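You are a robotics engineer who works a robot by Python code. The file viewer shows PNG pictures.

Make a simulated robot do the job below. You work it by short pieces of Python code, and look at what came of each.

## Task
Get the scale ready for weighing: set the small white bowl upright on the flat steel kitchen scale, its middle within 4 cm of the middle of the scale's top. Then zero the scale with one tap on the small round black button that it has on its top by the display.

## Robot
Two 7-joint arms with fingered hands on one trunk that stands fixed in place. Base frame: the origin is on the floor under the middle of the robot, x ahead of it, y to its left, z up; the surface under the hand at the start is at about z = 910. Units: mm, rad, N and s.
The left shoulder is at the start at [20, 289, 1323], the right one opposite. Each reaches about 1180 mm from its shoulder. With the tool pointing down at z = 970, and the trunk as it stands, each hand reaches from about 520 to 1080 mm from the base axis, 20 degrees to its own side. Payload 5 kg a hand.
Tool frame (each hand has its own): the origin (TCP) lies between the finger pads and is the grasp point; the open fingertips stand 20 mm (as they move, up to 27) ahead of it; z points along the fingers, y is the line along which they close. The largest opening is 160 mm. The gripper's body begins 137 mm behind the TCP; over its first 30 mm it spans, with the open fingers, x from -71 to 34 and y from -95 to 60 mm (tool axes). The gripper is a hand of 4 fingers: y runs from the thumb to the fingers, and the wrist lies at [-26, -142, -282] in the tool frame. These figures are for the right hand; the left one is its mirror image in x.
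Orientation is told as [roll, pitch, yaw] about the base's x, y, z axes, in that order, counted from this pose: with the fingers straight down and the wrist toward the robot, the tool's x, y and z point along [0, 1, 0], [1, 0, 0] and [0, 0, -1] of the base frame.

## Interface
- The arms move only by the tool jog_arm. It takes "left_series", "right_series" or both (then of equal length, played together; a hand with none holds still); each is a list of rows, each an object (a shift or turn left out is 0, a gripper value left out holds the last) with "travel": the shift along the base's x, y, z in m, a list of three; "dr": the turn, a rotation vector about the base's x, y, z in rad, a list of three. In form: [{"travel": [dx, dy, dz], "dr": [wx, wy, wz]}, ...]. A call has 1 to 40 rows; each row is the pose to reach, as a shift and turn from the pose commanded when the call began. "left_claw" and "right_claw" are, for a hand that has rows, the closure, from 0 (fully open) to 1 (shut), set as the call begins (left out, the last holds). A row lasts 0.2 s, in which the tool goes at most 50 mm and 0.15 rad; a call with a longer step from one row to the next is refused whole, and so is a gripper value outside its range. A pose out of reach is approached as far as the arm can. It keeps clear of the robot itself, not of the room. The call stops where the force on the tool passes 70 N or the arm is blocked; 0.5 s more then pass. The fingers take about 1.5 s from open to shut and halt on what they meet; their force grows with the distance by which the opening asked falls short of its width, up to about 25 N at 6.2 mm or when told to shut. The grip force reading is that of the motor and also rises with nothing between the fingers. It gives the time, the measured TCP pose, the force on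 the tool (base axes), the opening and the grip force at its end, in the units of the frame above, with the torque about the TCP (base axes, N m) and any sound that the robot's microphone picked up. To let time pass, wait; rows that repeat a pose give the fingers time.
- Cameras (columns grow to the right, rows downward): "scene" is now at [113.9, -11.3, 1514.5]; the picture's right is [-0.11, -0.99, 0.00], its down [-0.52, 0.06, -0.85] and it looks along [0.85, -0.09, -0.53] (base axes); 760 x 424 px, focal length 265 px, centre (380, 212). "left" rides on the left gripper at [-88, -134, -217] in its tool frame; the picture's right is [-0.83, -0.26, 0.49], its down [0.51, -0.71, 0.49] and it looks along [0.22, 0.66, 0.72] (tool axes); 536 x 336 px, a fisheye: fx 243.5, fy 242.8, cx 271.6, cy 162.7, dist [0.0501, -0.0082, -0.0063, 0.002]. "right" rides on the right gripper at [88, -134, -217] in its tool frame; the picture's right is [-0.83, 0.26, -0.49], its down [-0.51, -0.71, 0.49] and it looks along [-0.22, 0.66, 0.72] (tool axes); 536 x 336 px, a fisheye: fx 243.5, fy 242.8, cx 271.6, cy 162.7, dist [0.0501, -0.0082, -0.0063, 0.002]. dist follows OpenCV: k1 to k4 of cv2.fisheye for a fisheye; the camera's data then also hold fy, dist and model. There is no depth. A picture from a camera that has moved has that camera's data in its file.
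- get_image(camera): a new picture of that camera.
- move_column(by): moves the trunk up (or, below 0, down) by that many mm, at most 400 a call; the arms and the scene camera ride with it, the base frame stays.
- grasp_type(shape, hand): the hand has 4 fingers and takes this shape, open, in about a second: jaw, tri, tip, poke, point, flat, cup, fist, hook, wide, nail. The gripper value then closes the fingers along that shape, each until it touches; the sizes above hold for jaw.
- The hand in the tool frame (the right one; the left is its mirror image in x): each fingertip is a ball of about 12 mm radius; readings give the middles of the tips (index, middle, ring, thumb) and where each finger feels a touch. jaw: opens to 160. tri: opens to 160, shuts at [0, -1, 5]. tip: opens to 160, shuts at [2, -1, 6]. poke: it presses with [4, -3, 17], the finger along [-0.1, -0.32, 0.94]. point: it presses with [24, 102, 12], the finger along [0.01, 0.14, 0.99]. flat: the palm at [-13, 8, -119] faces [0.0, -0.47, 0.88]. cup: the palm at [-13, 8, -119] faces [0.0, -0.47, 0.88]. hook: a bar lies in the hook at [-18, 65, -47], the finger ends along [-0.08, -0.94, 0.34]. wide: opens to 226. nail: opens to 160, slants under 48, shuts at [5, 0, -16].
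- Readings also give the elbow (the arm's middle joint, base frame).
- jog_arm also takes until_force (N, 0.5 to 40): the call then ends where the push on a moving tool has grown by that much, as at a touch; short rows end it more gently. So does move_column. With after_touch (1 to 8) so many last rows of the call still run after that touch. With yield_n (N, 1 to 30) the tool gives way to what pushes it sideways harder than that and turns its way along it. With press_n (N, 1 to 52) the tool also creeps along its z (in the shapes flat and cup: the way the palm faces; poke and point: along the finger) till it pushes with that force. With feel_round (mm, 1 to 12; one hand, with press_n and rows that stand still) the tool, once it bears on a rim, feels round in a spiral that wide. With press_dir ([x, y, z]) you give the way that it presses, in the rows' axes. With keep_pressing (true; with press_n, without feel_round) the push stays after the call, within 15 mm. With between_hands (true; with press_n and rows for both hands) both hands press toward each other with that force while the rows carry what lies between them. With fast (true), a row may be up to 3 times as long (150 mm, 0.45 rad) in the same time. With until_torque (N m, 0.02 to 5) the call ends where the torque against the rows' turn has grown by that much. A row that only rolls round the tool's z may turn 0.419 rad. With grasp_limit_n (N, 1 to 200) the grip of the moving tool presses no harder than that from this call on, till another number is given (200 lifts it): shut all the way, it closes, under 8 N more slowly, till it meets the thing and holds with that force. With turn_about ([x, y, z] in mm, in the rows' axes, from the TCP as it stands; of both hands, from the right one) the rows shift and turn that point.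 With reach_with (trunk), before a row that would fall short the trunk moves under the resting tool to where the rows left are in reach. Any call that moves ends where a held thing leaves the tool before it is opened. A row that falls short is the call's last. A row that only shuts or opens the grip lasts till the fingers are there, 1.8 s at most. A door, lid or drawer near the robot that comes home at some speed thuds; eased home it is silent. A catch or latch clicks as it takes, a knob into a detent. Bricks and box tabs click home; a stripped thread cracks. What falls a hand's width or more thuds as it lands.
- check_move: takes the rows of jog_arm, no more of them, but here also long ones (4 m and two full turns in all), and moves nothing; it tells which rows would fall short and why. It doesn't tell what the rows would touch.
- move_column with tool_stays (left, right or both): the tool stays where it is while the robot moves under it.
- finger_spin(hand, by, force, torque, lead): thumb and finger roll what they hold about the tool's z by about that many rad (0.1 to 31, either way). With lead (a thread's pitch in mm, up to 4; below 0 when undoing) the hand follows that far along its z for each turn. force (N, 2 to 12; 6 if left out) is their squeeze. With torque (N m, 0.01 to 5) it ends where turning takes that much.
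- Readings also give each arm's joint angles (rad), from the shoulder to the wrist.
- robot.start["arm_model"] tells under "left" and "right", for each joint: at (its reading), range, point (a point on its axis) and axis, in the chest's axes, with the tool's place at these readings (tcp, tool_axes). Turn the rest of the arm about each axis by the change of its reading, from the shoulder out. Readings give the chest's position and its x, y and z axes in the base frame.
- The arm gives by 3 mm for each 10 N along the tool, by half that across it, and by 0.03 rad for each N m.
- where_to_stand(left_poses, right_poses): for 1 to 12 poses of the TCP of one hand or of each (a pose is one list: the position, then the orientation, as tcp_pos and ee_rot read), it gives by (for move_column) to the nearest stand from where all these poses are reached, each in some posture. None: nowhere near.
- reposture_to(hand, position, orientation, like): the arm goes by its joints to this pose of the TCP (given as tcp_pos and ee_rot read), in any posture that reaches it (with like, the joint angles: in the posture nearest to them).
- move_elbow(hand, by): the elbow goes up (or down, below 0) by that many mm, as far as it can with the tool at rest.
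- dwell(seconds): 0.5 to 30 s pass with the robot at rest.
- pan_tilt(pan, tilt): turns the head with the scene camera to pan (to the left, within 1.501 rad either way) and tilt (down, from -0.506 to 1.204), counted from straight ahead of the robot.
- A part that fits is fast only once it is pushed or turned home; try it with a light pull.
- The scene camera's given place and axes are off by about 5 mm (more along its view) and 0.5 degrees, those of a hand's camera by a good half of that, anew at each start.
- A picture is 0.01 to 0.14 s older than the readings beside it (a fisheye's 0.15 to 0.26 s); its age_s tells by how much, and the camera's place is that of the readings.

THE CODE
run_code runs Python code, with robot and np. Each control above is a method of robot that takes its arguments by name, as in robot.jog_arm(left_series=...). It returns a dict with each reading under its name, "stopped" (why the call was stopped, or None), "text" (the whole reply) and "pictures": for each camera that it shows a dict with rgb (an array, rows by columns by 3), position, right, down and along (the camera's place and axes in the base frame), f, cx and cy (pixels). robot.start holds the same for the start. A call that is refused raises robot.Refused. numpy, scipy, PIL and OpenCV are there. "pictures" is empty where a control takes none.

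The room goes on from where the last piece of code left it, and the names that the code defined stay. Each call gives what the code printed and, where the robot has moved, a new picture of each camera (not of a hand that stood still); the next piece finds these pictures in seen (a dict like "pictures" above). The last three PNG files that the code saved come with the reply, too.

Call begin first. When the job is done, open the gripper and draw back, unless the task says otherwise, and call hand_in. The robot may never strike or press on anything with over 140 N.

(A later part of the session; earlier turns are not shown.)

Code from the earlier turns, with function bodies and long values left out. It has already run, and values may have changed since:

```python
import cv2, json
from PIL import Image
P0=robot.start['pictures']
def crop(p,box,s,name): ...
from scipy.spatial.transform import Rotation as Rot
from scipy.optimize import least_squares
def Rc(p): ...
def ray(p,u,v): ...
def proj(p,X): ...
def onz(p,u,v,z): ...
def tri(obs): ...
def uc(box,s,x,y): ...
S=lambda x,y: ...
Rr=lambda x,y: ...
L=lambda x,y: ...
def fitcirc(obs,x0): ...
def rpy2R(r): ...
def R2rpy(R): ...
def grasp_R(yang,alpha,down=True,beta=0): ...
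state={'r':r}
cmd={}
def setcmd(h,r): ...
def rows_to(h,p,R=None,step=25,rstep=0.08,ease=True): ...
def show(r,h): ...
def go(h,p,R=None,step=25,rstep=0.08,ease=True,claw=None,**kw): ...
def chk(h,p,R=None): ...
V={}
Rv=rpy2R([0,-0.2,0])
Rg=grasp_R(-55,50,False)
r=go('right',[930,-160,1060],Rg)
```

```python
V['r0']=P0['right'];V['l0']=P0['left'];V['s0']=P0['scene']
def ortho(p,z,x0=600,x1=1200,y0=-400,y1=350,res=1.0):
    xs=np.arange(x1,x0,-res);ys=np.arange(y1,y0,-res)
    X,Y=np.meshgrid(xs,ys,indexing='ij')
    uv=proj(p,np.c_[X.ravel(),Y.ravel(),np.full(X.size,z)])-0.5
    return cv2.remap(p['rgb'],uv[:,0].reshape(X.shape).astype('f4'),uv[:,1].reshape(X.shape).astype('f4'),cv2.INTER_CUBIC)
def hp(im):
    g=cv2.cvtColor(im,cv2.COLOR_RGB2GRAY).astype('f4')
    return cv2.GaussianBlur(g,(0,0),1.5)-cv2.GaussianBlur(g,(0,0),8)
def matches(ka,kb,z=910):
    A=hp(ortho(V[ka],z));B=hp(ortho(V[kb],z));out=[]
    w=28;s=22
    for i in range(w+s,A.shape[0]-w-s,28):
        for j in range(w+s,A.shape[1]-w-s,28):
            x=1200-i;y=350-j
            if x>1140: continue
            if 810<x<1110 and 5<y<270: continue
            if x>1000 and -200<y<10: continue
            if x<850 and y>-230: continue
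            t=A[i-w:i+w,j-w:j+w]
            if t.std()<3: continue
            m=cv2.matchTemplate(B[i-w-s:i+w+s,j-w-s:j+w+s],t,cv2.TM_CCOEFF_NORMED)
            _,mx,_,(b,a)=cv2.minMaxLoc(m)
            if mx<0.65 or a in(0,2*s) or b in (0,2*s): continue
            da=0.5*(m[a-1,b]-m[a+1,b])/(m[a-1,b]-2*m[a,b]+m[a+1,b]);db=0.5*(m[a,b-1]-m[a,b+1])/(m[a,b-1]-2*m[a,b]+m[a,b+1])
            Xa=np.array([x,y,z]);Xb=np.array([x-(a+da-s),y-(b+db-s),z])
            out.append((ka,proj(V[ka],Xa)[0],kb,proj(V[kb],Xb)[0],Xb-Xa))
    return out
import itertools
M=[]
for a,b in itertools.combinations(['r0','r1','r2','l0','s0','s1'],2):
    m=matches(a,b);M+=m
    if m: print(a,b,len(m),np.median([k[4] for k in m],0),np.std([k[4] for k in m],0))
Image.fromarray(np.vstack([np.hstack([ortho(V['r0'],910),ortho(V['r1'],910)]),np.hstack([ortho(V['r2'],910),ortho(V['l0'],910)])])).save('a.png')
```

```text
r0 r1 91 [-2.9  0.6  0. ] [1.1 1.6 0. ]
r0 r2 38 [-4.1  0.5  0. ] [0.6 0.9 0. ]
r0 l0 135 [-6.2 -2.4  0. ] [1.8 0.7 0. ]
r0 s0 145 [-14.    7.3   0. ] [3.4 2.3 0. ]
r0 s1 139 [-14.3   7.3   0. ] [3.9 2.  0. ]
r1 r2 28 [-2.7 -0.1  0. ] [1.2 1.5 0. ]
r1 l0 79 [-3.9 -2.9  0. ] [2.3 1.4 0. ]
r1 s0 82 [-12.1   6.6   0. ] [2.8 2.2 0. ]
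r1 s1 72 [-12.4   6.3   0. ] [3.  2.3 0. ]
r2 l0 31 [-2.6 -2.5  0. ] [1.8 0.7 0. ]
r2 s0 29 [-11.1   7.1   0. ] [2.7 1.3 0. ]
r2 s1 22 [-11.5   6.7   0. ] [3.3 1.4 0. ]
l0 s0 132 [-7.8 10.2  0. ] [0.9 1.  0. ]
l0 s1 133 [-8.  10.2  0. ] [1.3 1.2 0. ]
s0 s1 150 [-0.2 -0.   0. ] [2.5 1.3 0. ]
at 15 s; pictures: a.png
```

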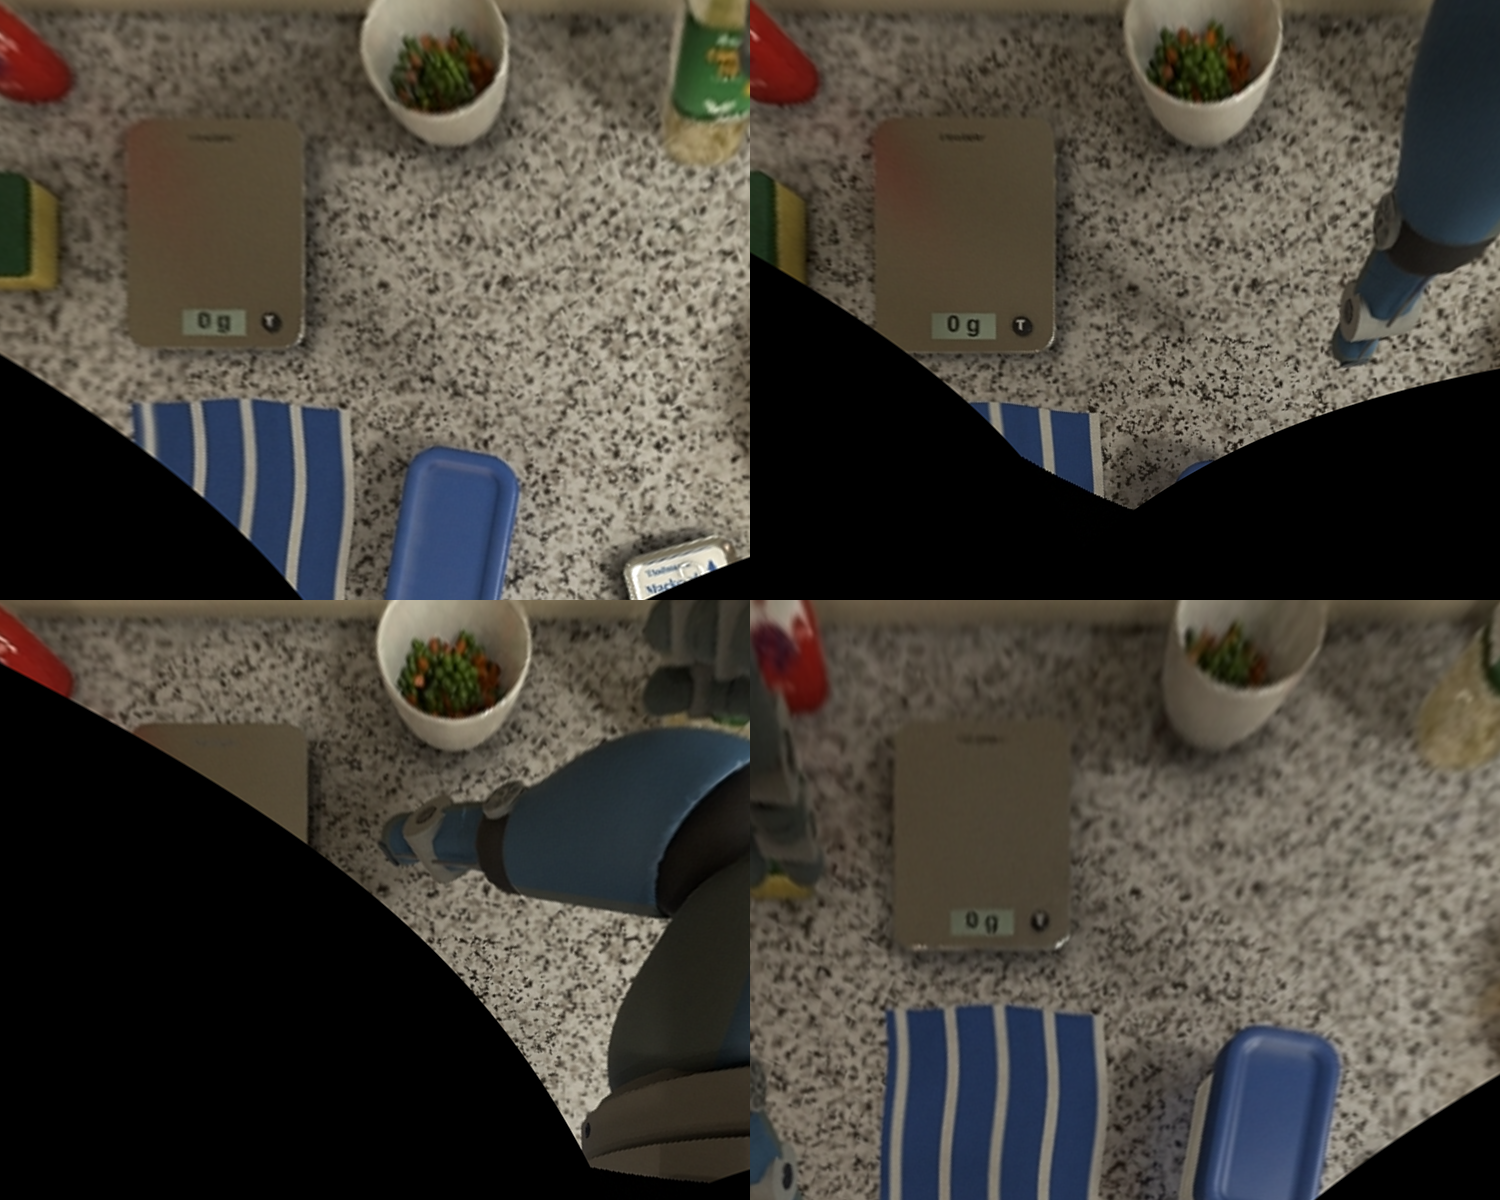

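```python
def corr(p,x):
    q=dict(p);R=Rc(p);R2=R@Rot.from_rotvec(x[3:6]).as_matrix()
    q['position']=np.array(p['position'])+R@x[:3];q['right'],q['down'],q['along']=R2.T
    return q
def rays(p,UV):
    UV=np.atleast_2d(UV)
    if p.get('model')=='fisheye':
        xd=(UV[:,0]-p['cx'])/p['f']; yd=(UV[:,1]-p['cy'])/p['fy']; rd=np.hypot(xd,yd);th=rd;k=p['dist']
        for i in range(30): th=rd/(1+k[0]*th**2+k[1]*th**4+k[2]*th**6+k[3]*th**8)
        return np.c_[np.sin(th)*xd/rd,np.sin(th)*yd/rd,np.cos(th)]
    return np.c_[(UV[:,0]-p['cx'])/p['f'],(UV[:,1]-p['cy'])/p['f'],np.ones(len(UV))]
def solve(M):
    G={}
    for m in M: G.setdefault((m[0],m[2]),[]).append((m[1],m[3]))
    G={k:(rays(V[k[0]],np.array([a for a,b in v])),rays(V[k[1]],np.array([b for a,b in v]))) for k,v in G.items()}
    keys=sorted(set([k[0] for k in G]+[k[1] for k in G]))
    idx={'r':0,'l':6,'s':12}
    def res(x):
        z=x[18];out=[]
        C={k:corr(corr(V[k],x[idx[k[0]]:idx[k[0]]+6]),x[19+6*i:25+6*i]) for i,k in enumerate(keys)}
        for (a,b),(da,db) in G.items():
            Xs=[]
            for k,d in((a,da),(b,db)):
                D=d@Rc(C[k]).T;o=C[k]['position'];Xs.append(o+D*((z-o[2])/D[:,2])[:,None])
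            out.append(((Xs[0]-Xs[1])[:,:2]/1.5).ravel())
        sg=np.array([2,2,2,.004,.004,.004]*2+[4,4,5,.007,.007,.007])
        out.append(x[:18]/sg);out.append([(z-910)/5]);out.append(x[19:]/np.tile([.4,.4,.4,.001,.001,.001],len(keys)))
        return np.concatenate(out)
    x0=np.zeros(19+6*len(keys));x0[18]=910
    s=least_squares(res,x0,loss='soft_l1',x_scale=np.r_[np.tile([1,1,1,.002,.002,.002],3),1,np.tile([1,1,1,.002,.002,.002],len(keys))])
    return s
s=solve(M);CAL={'r':s.x[:6],'l':s.x[6:12],'s':s.x[12:18]}
print({k:np.round(v,4).tolist() for k,v in CAL.items()},s.x[18],np.std(s.fun))
C={k:corr(v,CAL[k[0]]) for k,v in V.items()}
r1=lambda x,y:(C['r1'],170+x/10,100+y/10)
r2=lambda x,y:(C['r2'],170+x/10,175+y/10)
s1=lambda x,y:(C['s1'],345+x/16,145+y/16)
Rr=lambda x,y:(C['r0'],10+x/5,40+y/5)
L=lambda x,y:(C['l0'],250+x/6,0+y/6)
S=lambda x,y:(C['s0'],260+x/6,170+y/6)
rim=[r1(188,270),r1(230,178),r1(310,137),r1(410,133),r1(480,146),r1(620,213),r1(730,325),r1(800,470),r1(770,570),r1(620,627),r1(540,618),r1(340,525),r1(230,410),
r2(148,520),r2(175,405),r2(230,310),r2(350,205),r2(480,143),r2(630,141),r2(735,215),r2(762,320),r2(750,400),r2(712,480),r2(620,600),r2(480,695),r2(340,716),r2(220,680),
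s1(212,280),s1(325,215),s1(505,200),s1(728,285),s1(625,360),s1(470,385),s1(300,365),
Rr(756,250),Rr(790,200),Rr(860,185),Rr(940,212),Rr(995,295),Rr(960,355),Rr(890,368),Rr(800,335),
 L(543,225),L(580,168),L(690,124),L(770,130),L(804,170),L(770,228),L(690,268),L(590,275)]
print(fitcirc(rim,[1090,-100,968,60]))
q1=lambda x,y:(C['r1'],x/7,70+y/7)
print('button',tri([S(435,452),Rr(302,435),L(632,724),q1(400,772)]))
print('disp',tri([S(341,459),Rr(224,378),L(505,803),q1(230,635)]))
print('logo',tri([S(352,296),Rr(470,169),L(325,560),q1(725,235)]))
for o in [S(200,222),S(500,208),S(900,188),Rr(520,10),Rr(760,165),Rr(1090,350),L(10,610),L(500,290),L(950,45),r2(0,660),r2(690,95)]:
    print(onz(*o,s.x[18]))
Image.fromarray(np.hstack([ortho(C['r1'],924,800,1100,0,260,0.4),ortho(C['l0'],924,800,1100,0,260,0.4)])).save('a.png')
```

```text
{'r': [0.1613, -1.0387, 0.4146, -0.003, -0.0048, -0.0024], 'l': [0.048, -1.9333, 0.3885, 0.0004, -0.0064, 0.0012], 's': [1.3661, -3.5165, 7.6104, 0.0042, 0.0036, 0.0026]} 912.5666426642321 0.8584910675061572
(array([1087.9, -103.2,  972.5,   62.4]), array([ 0.2,  0.4,  0.6,  0.6,  1. ,  0.3, -3. , -0.6, -0.1,  0. ,  0. ,
        0. ,  0.2, -0.5, -0.2,  0.7, -0. ,  1. ,  0.5,  0.2, -0.3, -0.5,
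       -1.3, -0.6,  0.5, -0.7, -0.3, -0.1, -0.8, -1.6,  0.5, -2.1,  0. ,
        0.6, -1.2, -0.4,  0.2, -0.7, -1.2,  0.5,  0.5, -0.2, -1.1,  0.6,
        2.1,  2.4,  0.8,  0.4,  1.3,  1.6]))
button (array([864.8,  67.1, 931.6]), [array([ 0.2, -0. ]), array([-0.4, -0. ]), array([0.1, 0.3]), array([ 0.7, -0.6])])
disp (array([865.1, 121.2, 930.7]), [array([0.1, 0.1]), array([-0.4, -0. ]), array([0.2, 0.2]), array([ 0.5, -0.7])])
logo (array([1044.7,  126.8,  927.4]), [array([0.8, 0.2]), array([-0.2, -0.4]), array([-0.4,  0.6]), array([ 0. , -0.6])])
[1186.1  255.3  912.6]
[1181.3   32.2  912.6]
[1176.9 -276.4  912.6]
[1184.4  220.2  912.6]
[1172.8   16.4  912.6]
[1182.9 -209.4  912.6]
[1177.5  275.5  912.6]
[1184.2  -36.7  912.6]
[1180.  -345.2  912.6]
[1179.9   10.9  912.6]
[1179.4 -189.   912.6]
at 15 s; pictures: a.png
```

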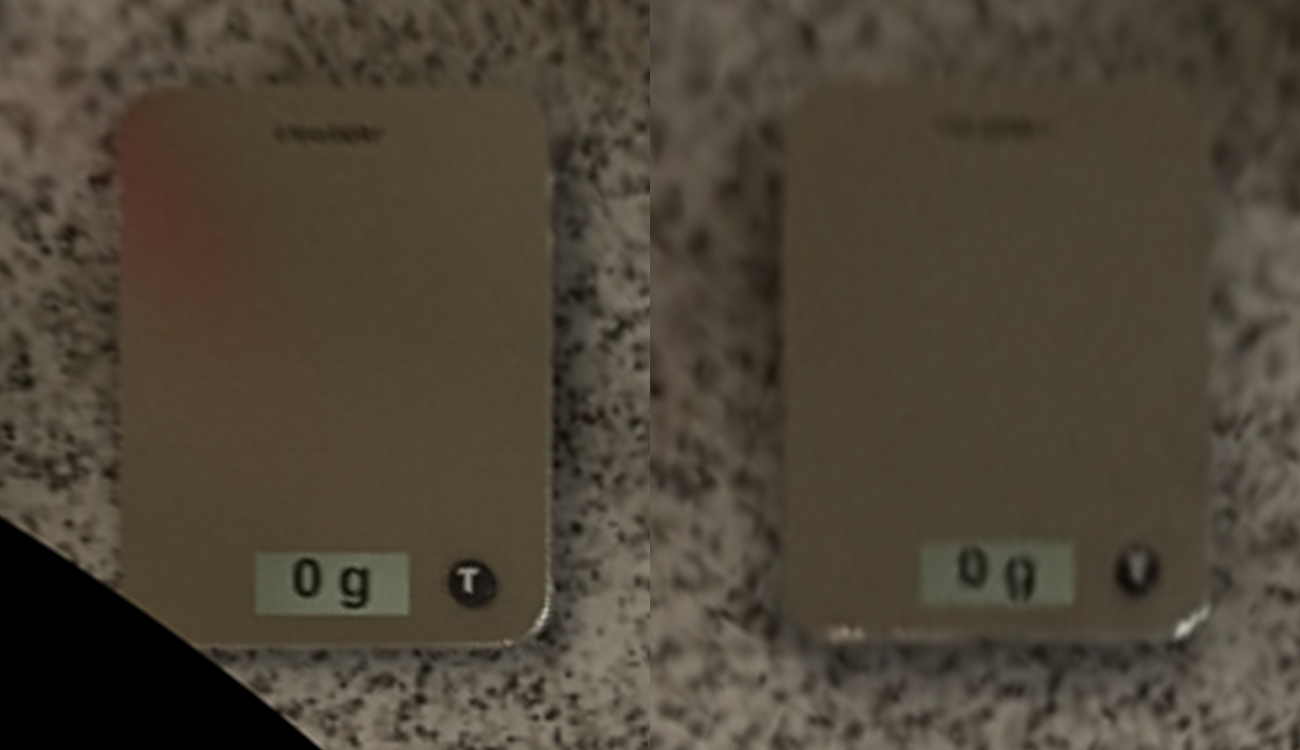

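```python
print(chk('left',[680,420,1110]))
r=go('left',[680,420,1110])
Rg=grasp_R(-53,42,False)
Bc=np.array([1088,-103,950.])
Pg=Bc-Rg@np.array([-2,0,5.]);print(Pg)
print(chk('right',Pg+[0,0,65],Rg))
```

```text
every row is in reach
left fingertips at the last pose, as now bent (base frame): [[769.0, 410.0, 1106.0], [770.0, 440.0, 1105.0], [771.0, 469.0, 1111.0], [585.0, 421.0, 1108.0]]
t 18.7 stop None pos [677.5, 420.6, 1111.7] rot [-0.001, 0.002, 0.002] F [0.2, 0.3, 0.3] T [-0.01, 0.04, 0.05] w 159.3 gf 0.0 elbow [154.4, 376.1, 1573.2] q [2.904, 0.176, -0.204, 1.817, 0.115, -0.426, -0.37] chest [8.1, 1.5, 1152.5]
[1086.5 -104.1  955.1]
every row is in reach
right fingertips at the last pose, as now bent (base frame): [[1152.0, -168.0, 1029.0], [1135.0, -182.0, 1009.0], [1005.0, -150.0, 1058.0], [1031.0, -28.0, 1020.0]]
at 19 s; pictures: scene, left
```

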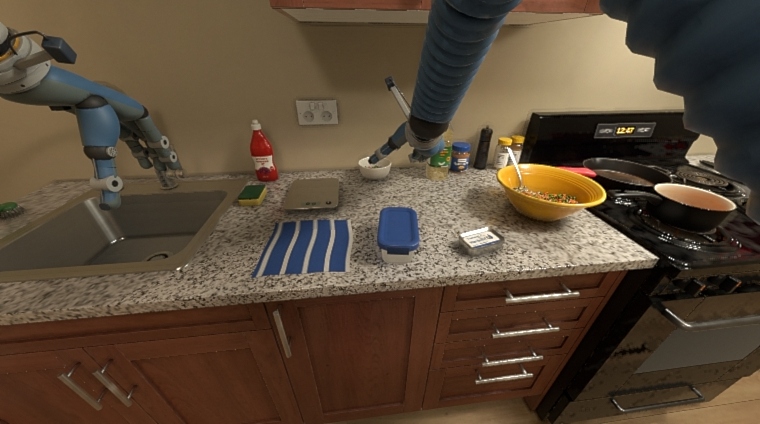

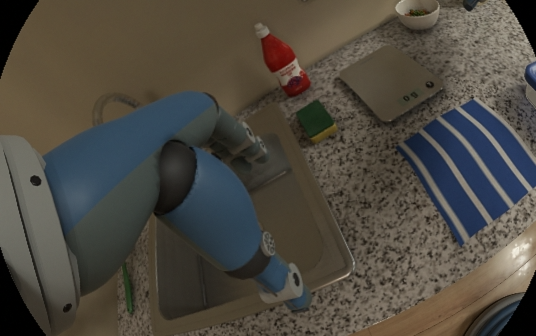

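```python
r=go('right',Pg+[-25,-8,62],Rg,step=20)
r=robot.dwell(seconds=0.6);show(r,'right')
def tips(r,h):
    R=rpy2R(r[h+'_ee_rot']);return np.array(r[h+'_tcp_pos'])+np.array(r[h+'_fingertips'])@R.T
print(tips(r,'right'))
def overlay(p,box,s,name,curves=(),pts=()):
    im=Image.fromarray(p['rgb']).crop(box);im=np.array(im.resize((im.width*s,im.height*s),Image.BICUBIC))
    for c in curves:
        uv=(proj(p,c)-box[:2])*s
        for a in uv: cv2.circle(im,(int(a[0]),int(a[1])),1,(255,0,255),-1)
    for X in pts:
        a=(proj(p,X)[0]-box[:2])*s;cv2.circle(im,(int(a[0]),int(a[1])),4,(0,255,0),1)
    Image.fromarray(im).save(name)
def circ(c,rad,n=60):
    t=np.linspace(0,2*np.pi,n);return np.c_[c[0]+rad*np.cos(t),c[1]+rad*np.sin(t),np.full(n,c[2])]
def snap(cam,key):
    V[key]=robot.get_image(camera=cam)['pictures'][cam];C[key]=corr(V[key],CAL[cam[0]]);return C[key]
p=snap('right','r3')
overlay(p,(170,110,380,330),5,'a.png',[circ([1087.9,-103.2,972.5],62.4)],tips(r,'right'))
```

```text
t 23.0 stop None pos [1059.9, -110.5, 1020.6] rot [0.726, 0.001, -0.925] F [-0.6, 0.1, 0.9] T [0.02, -0.01, -0.01] w 156.5 gf 0.1 elbow [423.8, -254.4, 1341.2] q [2.079, -0.049, 0.384, 0.934, 1.84, 0.552, -0.915] chest [11.2, 1.3, 1152.9]
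t 23.6 stop None pos [1060.2, -110.3, 1020.4] rot [0.728, 0.0, -0.925] F [-0.5, 0.3, 0.5] T [0.01, -0.03, 0.0] w 156.5 gf 0.0 elbow [423.8, -254.4, 1341.2] q [2.079, -0.051, 0.382, 0.935, 1.838, 0.548, -0.909] chest [11.2, 1.4, 1152.9]
[[1127.4 -174.6 1027.7]
 [1109.3 -188.5 1005.6]
 [ 979.9 -156.6 1054.8]
 [1005.8  -35.1 1017.8]]
at 24 s; pictures: scene, right, a.png
```

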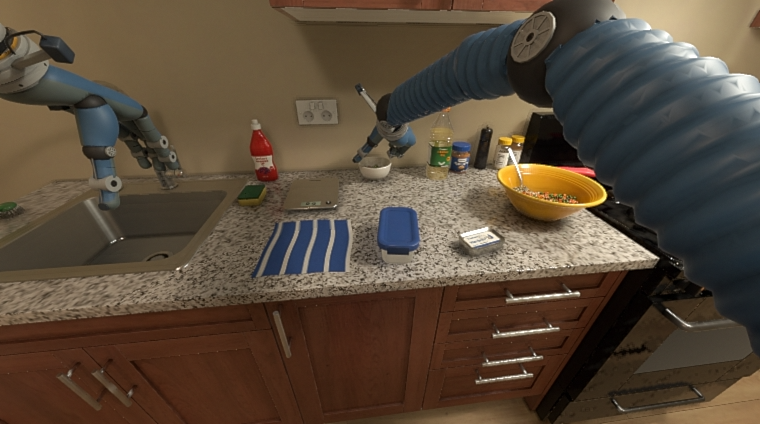

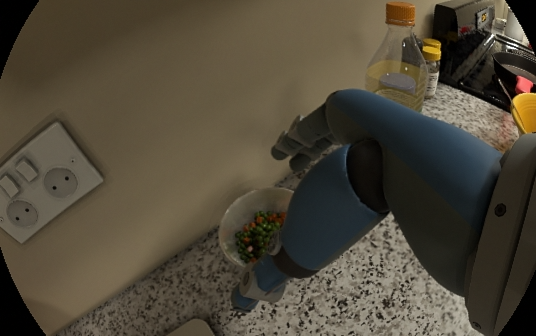

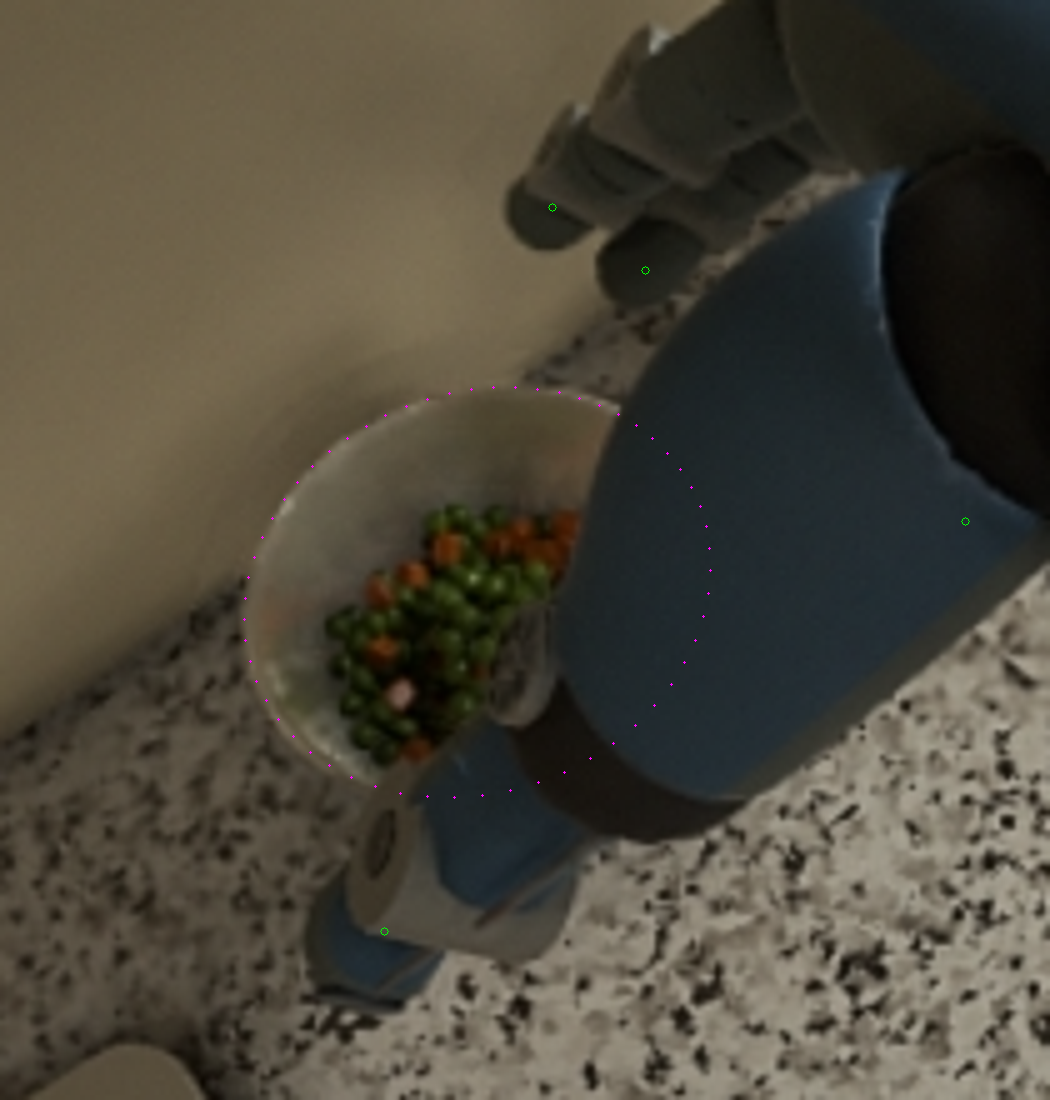

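```python
off=np.array(r['right_tcp_pos'])-cmd['right'][0];print(off)
r=go('right',Pg+[0,0,48]-off,Rg,step=12)
print(tips(r,'right'))
r=go('right',Pg-off,Rg,step=6,ease=False,until_force=4)
r=robot.dwell(seconds=0.6);show(r,'right');print(tips(r,'right'))
p=snap('right','r4')
overlay(p,(170,110,380,330),5,'a.png',[circ([1087.9,-103.2,972.5],62.4)],tips(r,'right'))
crop(snap('scene','s2'),(330,110,430,200),10,'b.png')
```

```text
[-1.3  1.8  3.3]
t 25.2 stop None pos [1087.5, -103.6, 1002.0] rot [0.728, 0.0, -0.925] F [0.2, 0.0, -0.4] T [-0.02, 0.06, 0.04] w 156.5 gf 0.2 elbow [443.1, -248.1, 1296.2] q [1.967, -0.063, 0.436, 0.754, 1.871, 0.592, -1.028] chest [11.3, 1.5, 1152.9]
[[1154.7 -167.9 1009.3]
 [1136.6 -181.8  987.2]
 [1007.2 -149.9 1036.4]
 [1033.1  -28.4  999.4]]
t 27.7 stop stopped in row 8 (right hand): the force on the tool changed by as much as was asked; the commanded pose now lies on the row's line, as far along as the tool got pos [1086.6, -106.5, 964.7] rot [0.728, -0.002, -0.925] F [0.1, -0.2, 0.6] T [0.0, 0.0, 0.01] w 156.5 gf 0.2 elbow [448.0, -243.3, 1282.5] q [1.93, -0.07, 0.408, 0.766, 1.824, 0.555, -0.955] chest [11.3, 1.5, 1152.9]
    stopped in row 8 (right hand): the force on the tool changed by as much as was asked; the commanded pose now lies on the row's line, as far along as the tool got
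t 28.3 stop None pos [1088.3, -105.6, 965.7] rot [0.728, 0.0, -0.925] F [-0.3, 0.4, 0.0] T [0.0, 0.03, 0.0] w 156.5 gf 0.0 elbow [448.0, -243.3, 1282.5] q [1.93, -0.07, 0.407, 0.768, 1.822, 0.553, -0.951] chest [11.4, 1.5, 1152.9]
[[1155.5 -169.9  973. ]
 [1137.4 -183.8  950.9]
 [1008.6 -151.3  999. ]
 [1033.9  -30.4  963.1]]
at 28 s; pictures: scene, right, a.png, b.png
```

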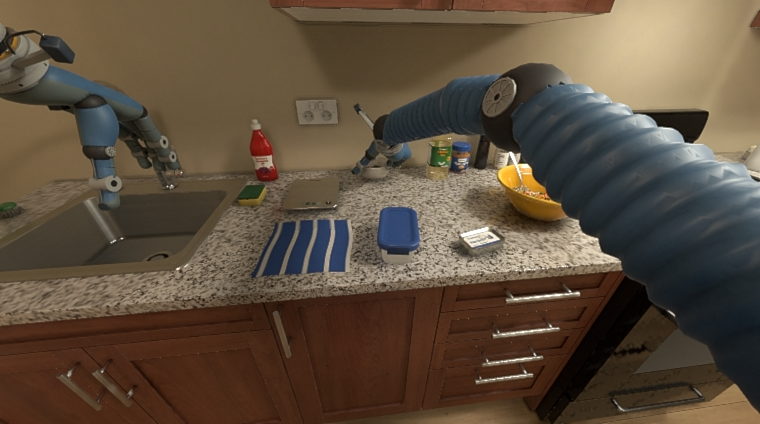

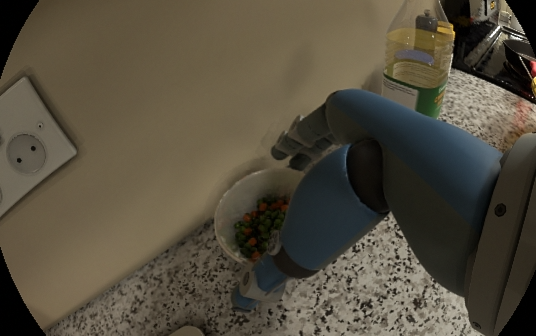

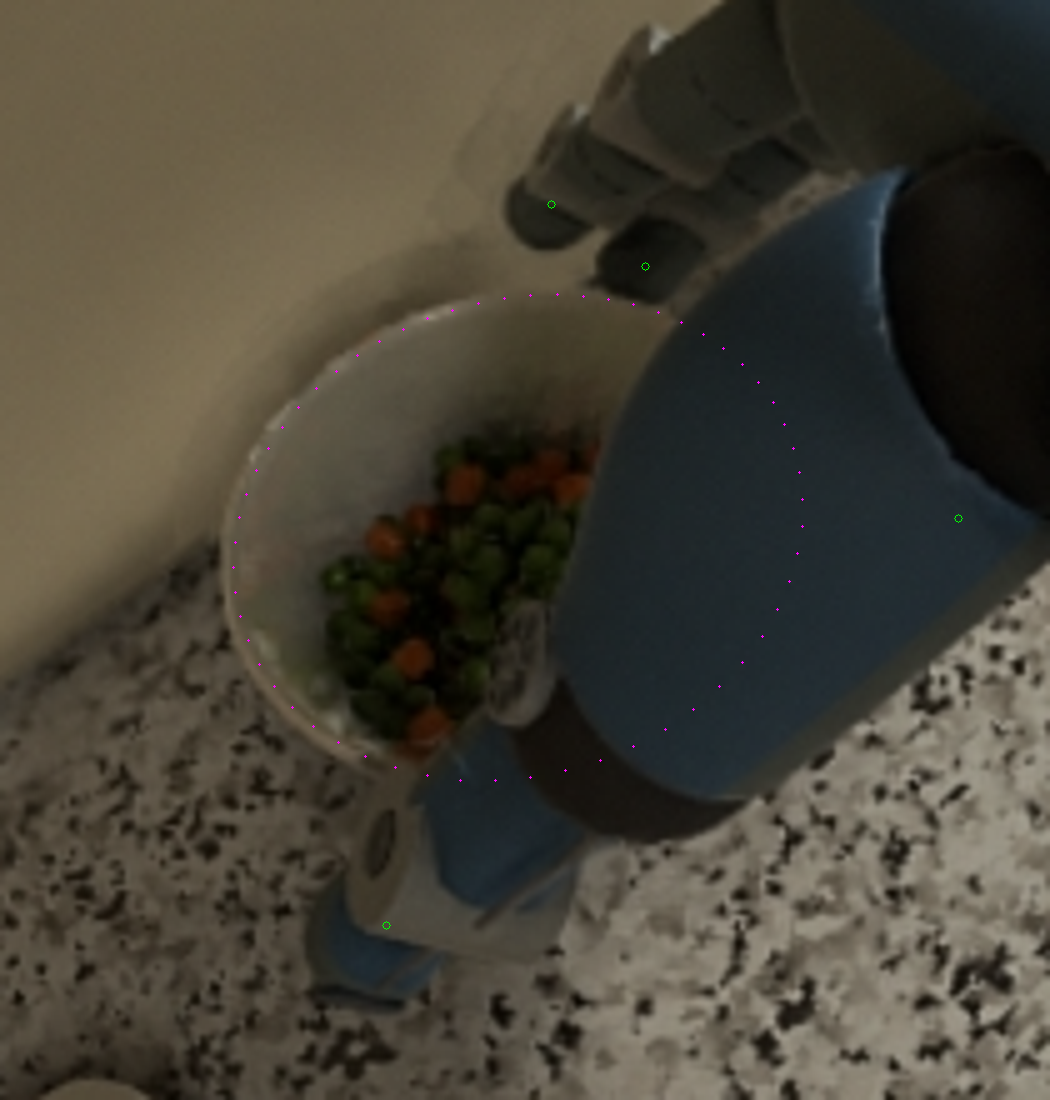

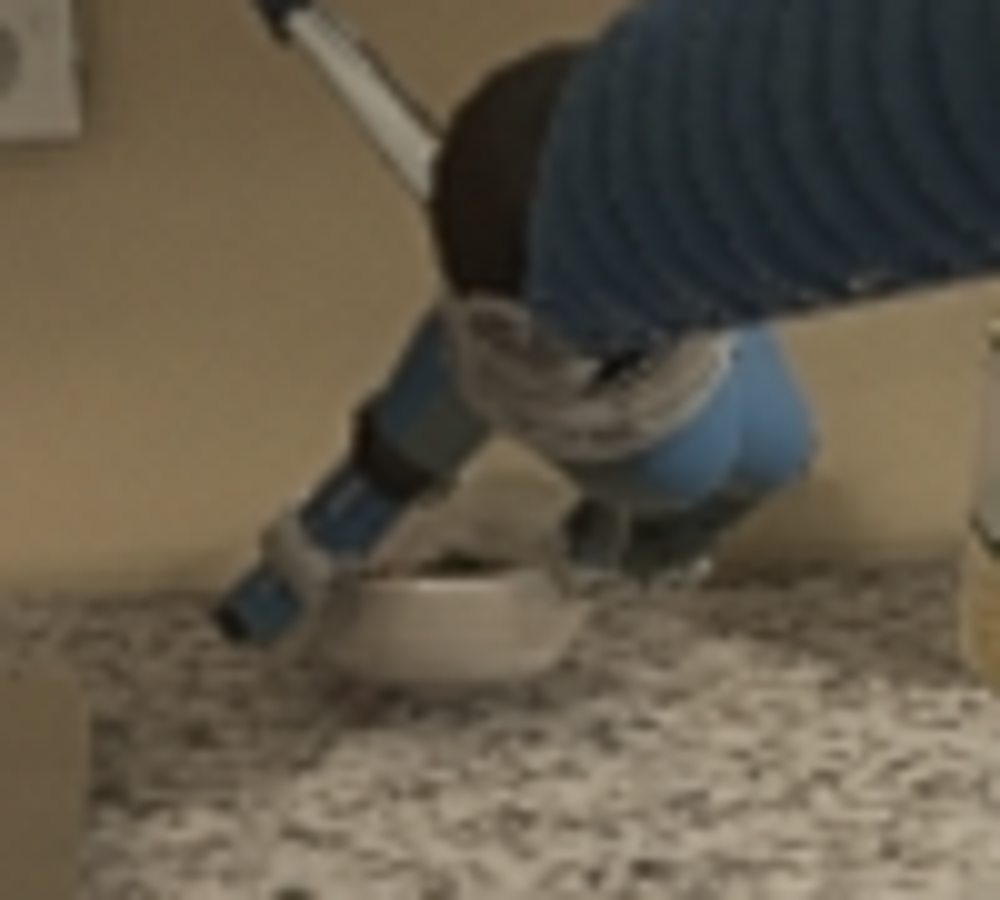

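```python
print(r['text'])
r4=lambda x,y:(C['r4'],170+x/5,110+y/5)
obs=[r4(226,570),r4(240,470),r4(285,415),r4(335,370),r4(430,316),r4(540,293),r4(620,298),r4(245,650),r4(290,718),r4(350,760)]
f=least_squares(lambda x:[np.hypot(*(onz(p,u,v,972.5)[:2]-x))-62.4 for p,u,v in obs],[1088,-103]);print(f.x,f.fun)
r3=lambda x,y:(C['r3'],170+x/5,110+y/5)
obs=[r3(244,600),r3(283,508),r3(345,438),r3(415,403),r3(570,395),r3(270,705),r3(330,765)]
f=least_squares(lambda x:[np.hypot(*(onz(p,u,v,972.5)[:2]-x))-62.4 for p,u,v in obs],[1088,-103]);print(f.x,f.fun)
robot.pan_tilt(pan=0.72,tilt=0.75)
p=snap('scene','s3');uv=proj(p,[1050,-120,990])[0];print(uv)
crop(p,(int(uv[0]-80),max(0,int(uv[1]-60)),min(760,int(uv[0]+80)),int(uv[1]+60)),7,'a.png')
```

```text
t: 28.3
left_tcp_pos: [677.3, 421.2, 1111.9]
left_ee_rot: [-0.001, 0.002, 0.002]
left_contact_force: [0.7, -0.5, -0.9]
left_mean force: [0.23, 0.26, 0.26]
left_wrist_torque: [-0.02, 0.01, -0.05]
left_grip_width: 159.3
left_grip_force: 0.1
left_shape: jaw
left_fingertips: [[-11.1, 91.0, 4.9], [18.7, 92.3, 6.4], [47.8, 92.8, 0.4], [-0.1, -93.6, 2.8]]
left_joint angles: [2.908, 0.178, -0.206, 1.82, 0.113, -0.426, -0.372]
left_elbow: [156.9, 376.1, 1572.8]
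right_tcp_pos: [1088.3, -105.6, 965.7]
right_ee_rot: [0.728, 0.0, -0.925]
right_contact_force: [-0.3, 0.4, 0.0]
right_mean force: [0.05, 0.07, -0.28]
right_wrist_torque: [0.0, 0.03, 0.0]
right_grip_width: 156.5
right_grip_force: 0.0
right_shape: tri
right_fingertips: [[16.0, 91.8, 4.5], [-15.7, 92.0, 5.8], [-45.9, -11.5, -85.5], [-0.4, -92.8, 3.1]]
right_joint angles: [1.93, -0.07, 0.407, 0.768, 1.822, 0.553, -0.951]
right_elbow: [448.0, -243.3, 1282.5]
trunk travel left (down, up): [-155.0, 535.0]
chest position: [11.4, 1.5, 1152.9]
chest axes: [[1.0, 0.0, -0.0087], [0.0, 1.0, -0.0017], [0.0087, 0.0017, 1.0]]
head pan, tilt: [-0.11, 0.545]
[1089.6 -101.6] [-0.3  2.  -0.4 -1.2 -0.4  0.7  1.8 -0.4  0.7  1.2]
[1087.8 -103.5] [ 0.6 -1.1  0.6  0.1 -0.1 -0.1  0. ]
[685.2 144.1]
at 30 s; pictures: scene, a.png
```

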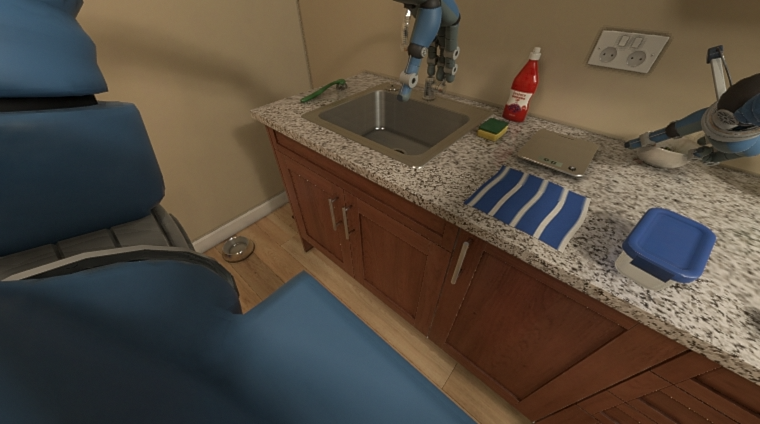

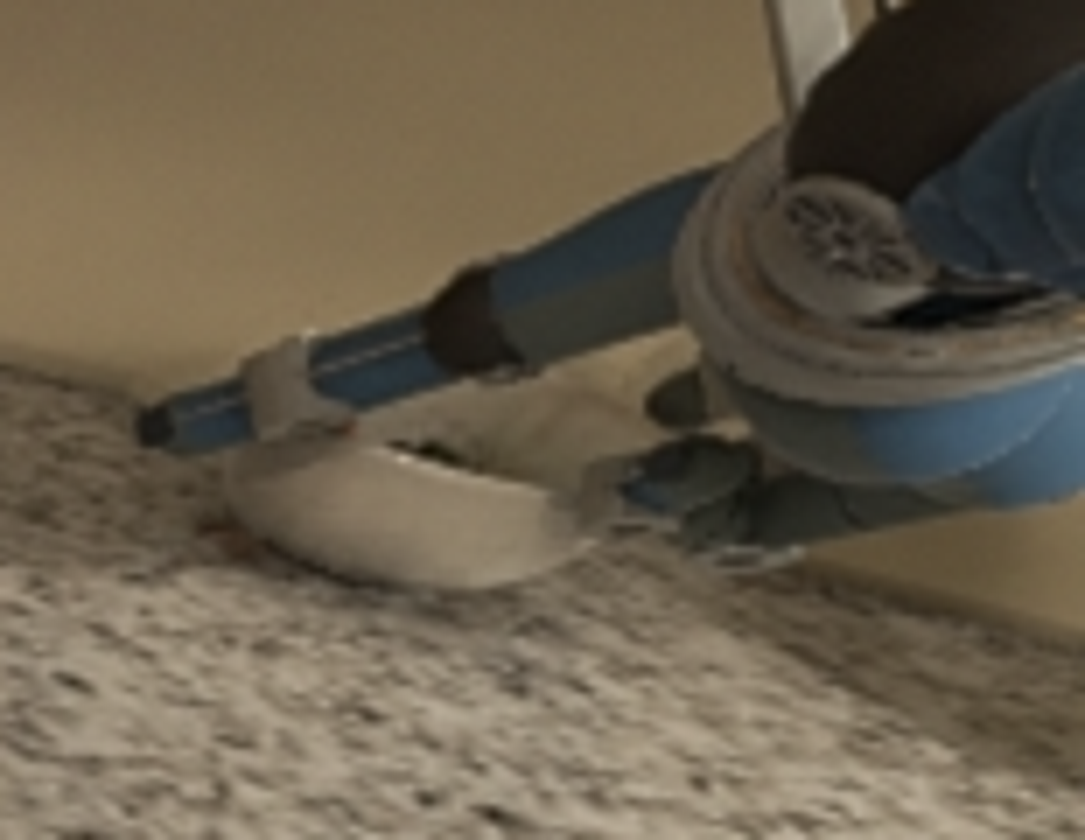

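```python
robot.pan_tilt(pan=0.0,tilt=0.45)
Rg=grasp_R(-53,39,False)
hv=np.array([np.cos(np.radians(37)),np.sin(np.radians(37)),0])
Pg=np.array([1089.6,-101.6,958])-9*hv;print(Pg)
print(chk('right',Pg+[0,0,12],Rg))
r=go('right',Pg+[0,0,14],Rg,step=4,rstep=0.02)
r=robot.dwell(seconds=0.5)
off=np.array(r['right_tcp_pos'])-cmd['right'][0];print(off)
r=go('right',Pg-off,Rg,step=2.5,ease=False,until_force=2.5)
r=robot.dwell(seconds=0.6);show(r,'right');print(tips(r,'right'),r['right_mean force'])
p=snap('right','r5')
overlay(p,(170,110,380,330),5,'a.png',[circ([1089.6,-101.6,972.5],62.4)],tips(r,'right'))
p=snap('scene','s4');uv=proj(p,[1050,-110,990])[0]
crop(p,(int(uv[0]-50),int(uv[1]-40),int(uv[0]+50),int(uv[1]+40)),10,'b.png')
```

```text
[1082.4 -107.   958. ]
every row is in reach
right fingertips at the last pose, as now bent (base frame): [[1150.0, -170.0, 977.0], [1131.0, -184.0, 957.0], [1004.0, -151.0, 1010.0], [1028.0, -31.0, 969.0]]
t 33.3 stop None pos [1081.0, -107.1, 972.2] rot [0.683, 0.001, -0.928] F [0.2, -0.2, -0.2] T [0.0, 0.0, -0.03] w 156.5 gf 0.0 elbow [447.1, -245.7, 1282.0] q [1.936, -0.065, 0.449, 0.744, 1.857, 0.618, -1.044] chest [11.3, 1.5, 1152.9]
[-1.4  0.   0.5]
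t 35.7 stop None pos [1083.6, -104.5, 959.0] rot [0.683, 0.001, -0.928] F [-0.7, 0.3, -0.3] T [0.03, -0.02, 0.02] w 156.5 gf 0.1 elbow [449.4, -245.2, 1274.4] q [1.913, -0.07, 0.443, 0.733, 1.847, 0.609, -1.03] chest [11.4, 1.5, 1152.9]
t 36.3 stop None pos [1083.6, -104.8, 959.2] rot [0.683, 0.001, -0.928] F [0.3, 0.8, -0.6] T [0.06, 0.01, -0.01] w 156.5 gf 0.1 elbow [449.4, -245.2, 1274.4] q [1.913, -0.07, 0.443, 0.733, 1.847, 0.609, -1.03] chest [11.4, 1.5, 1152.9]
[[1150.8 -169.1  965.7]
 [1131.9 -183.5  944.7]
 [1005.9 -149.4  996.7]
 [1029.3  -29.5  956.6]] [0.04, 0.02, -0.37]
at 36 s; pictures: scene, right, a.png, b.png
```

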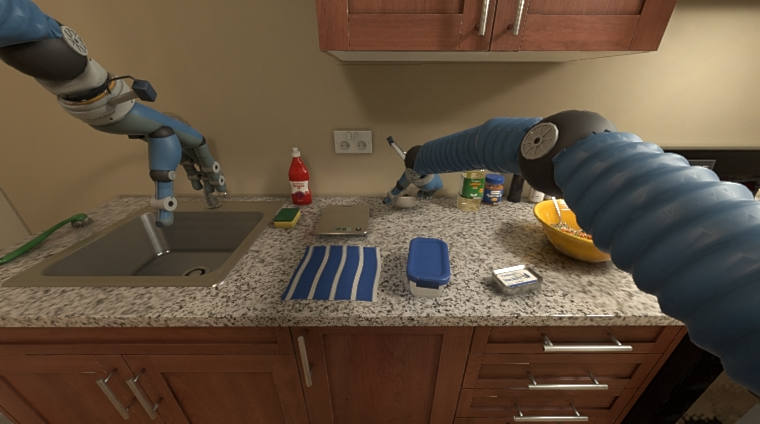

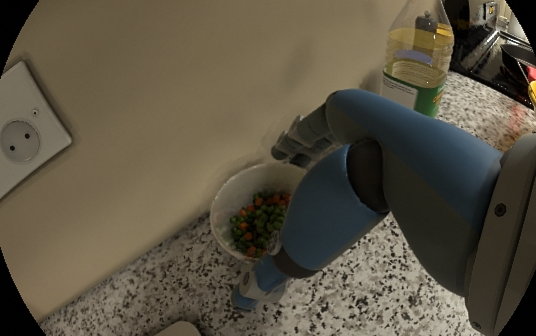

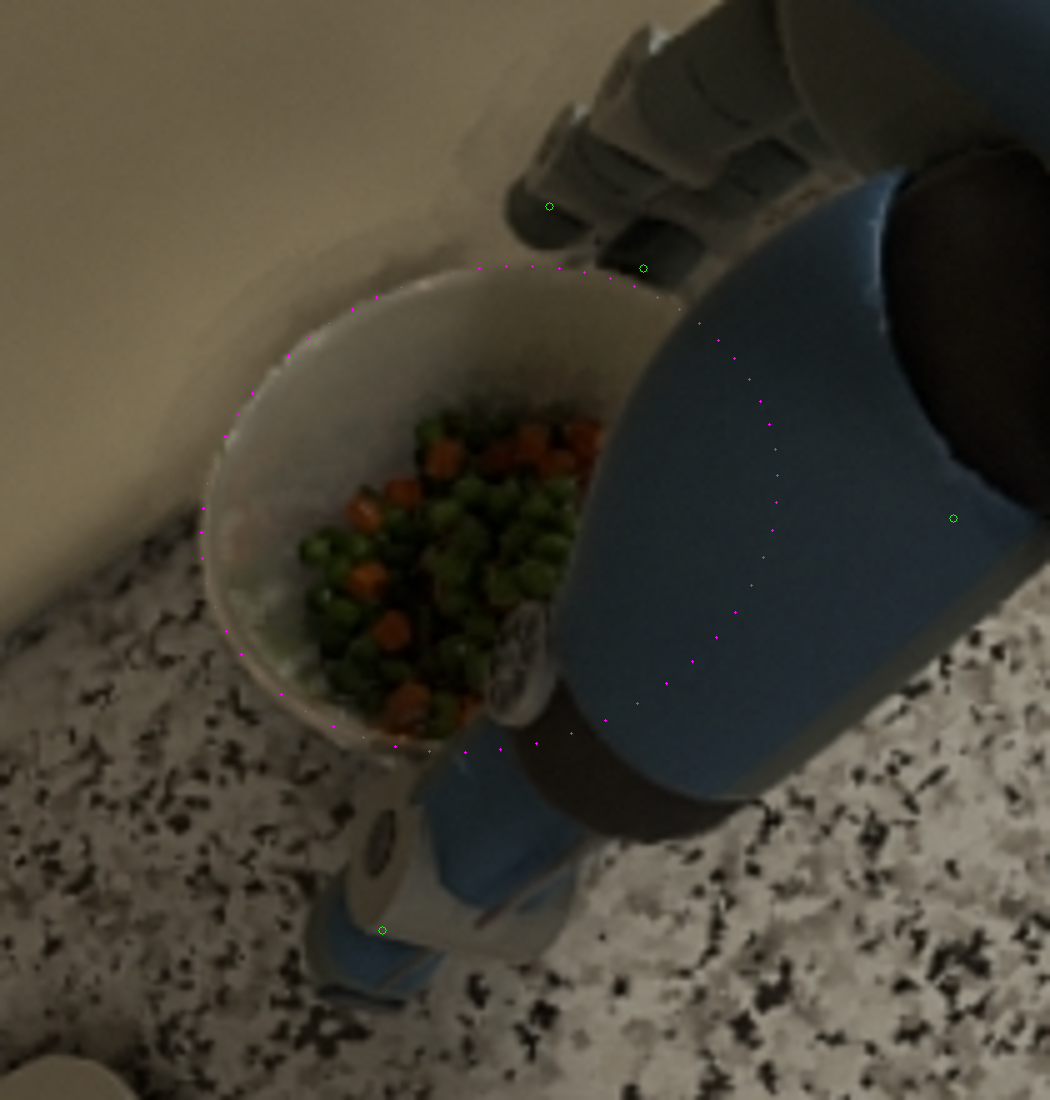

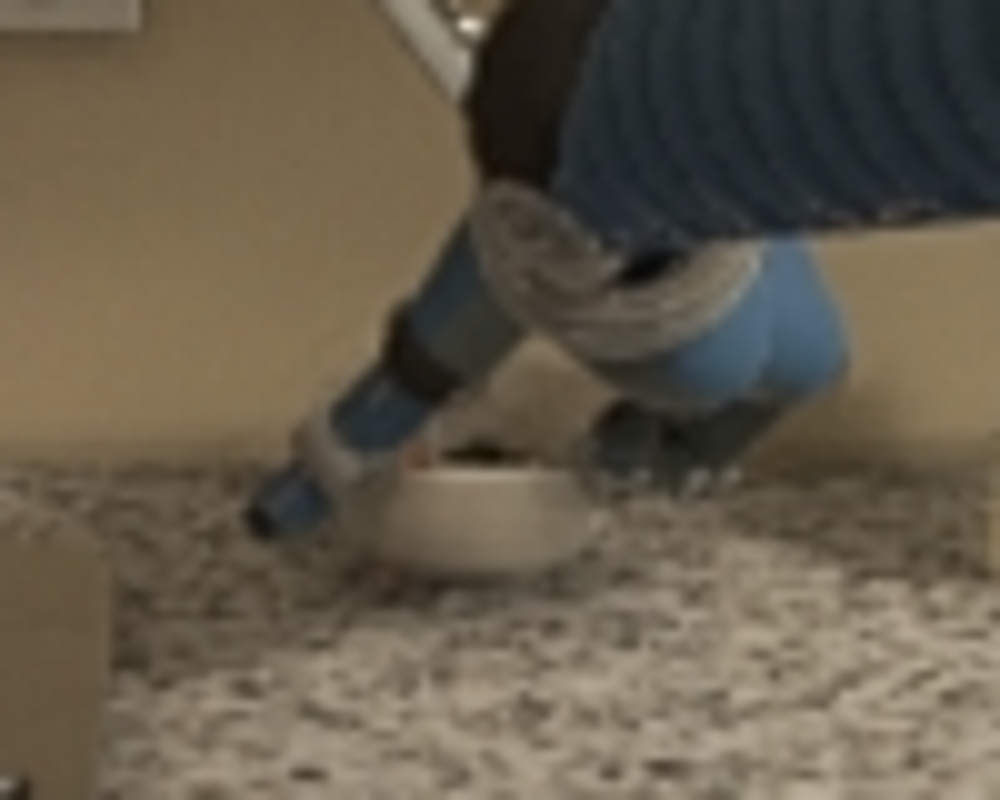

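```python
def hold(h,n,claw=None,**kw):
    a={h+'_series':[{'travel':[0,0,0],'dr':[0,0,0]}]*n}
    if claw is not None:a[h+'_claw']=claw
    r=robot.jog_arm(**a,**kw);state['r']=r;show(r,h);return r
r=hold('right',12,claw=1.0,grasp_limit_n=6)
print(r['text']);print(tips(r,'right'))
p=snap('right','r6')
overlay(p,(170,110,380,330),5,'a.png',[circ([1089.6,-101.6,972.5],62.4)],tips(r,'right'))
```

```text
t 40.0 stop None pos [1083.4, -104.6, 959.2] rot [0.683, 0.003, -0.928] F [-0.4, -0.1, 0.1] T [0.06, 0.02, 0.01] w 114.6 gf 6.1 elbow [451.4, -241.1, 1273.4] q [1.913, -0.068, 0.445, 0.733, 1.848, 0.609, -1.033] chest [11.4, 1.6, 1152.9]
    right_touch: [[16.5, 62.7, -3.3], [-11.9, 55.8, 6.0], -, [3.2, -61.0, -2.7]]
t: 40.0
left_tcp_pos: [677.3, 421.3, 1111.8]
left_ee_rot: [-0.001, 0.002, 0.002]
left_contact_force: [0.2, 1.0, -0.6]
left_mean force: [-0.07, -0.04, 0.05]
left_wrist_torque: [0.0, 0.01, 0.04]
left_grip_width: 159.3
left_grip_force: 0.0
left_shape: jaw
left_fingertips: [[-11.1, 91.0, 4.9], [18.7, 92.3, 6.4], [47.8, 92.8, 0.4], [-0.1, -93.6, 2.8]]
left_joint angles: [2.908, 0.178, -0.206, 1.82, 0.113, -0.426, -0.372]
left_elbow: [156.9, 376.1, 1572.8]
right_tcp_pos: [1083.4, -104.6, 959.2]
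right_ee_rot: [0.683, 0.003, -0.928]
right_contact_force: [-0.4, -0.1, 0.1]
right_mean force: [-0.21, 0.18, -0.19]
right_wrist_torque: [0.06, 0.02, 0.01]
right_grip_width: 114.6
right_grip_force: 6.1
right_shape: tri
right_fingertips: [[14.9, 70.9, 6.8], [-16.3, 66.2, 5.9], [-45.1, -6.8, -103.5], [0.3, -70.9, 4.8]]
right_touch: [[16.5, 62.7, -3.3], [-11.9, 55.8, 6.0], -, [3.2, -61.0, -2.7]]
right_joint angles: [1.913, -0.068, 0.445, 0.733, 1.848, 0.609, -1.033]
right_elbow: [451.4, -241.1, 1273.4]
right joints allow a turn about the tool's z of: [0.175, -0.349]
trunk travel left (down, up): [-155.0, 535.0]
chest position: [11.4, 1.6, 1152.9]
chest axes: [[1.0, 0.0, -0.0086], [0.0, 1.0, -0.0018], [0.0086, 0.0018, 1.0]]
head pan, tilt: [0.0, 0.45]
[[1138.6 -151.9  963.1]
 [1115.9 -162.9  944.1]
 [ 999.1 -159.4 1011. ]
 [1043.5  -45.9  955.9]]
at 40 s; pictures: scene, right, a.png
```

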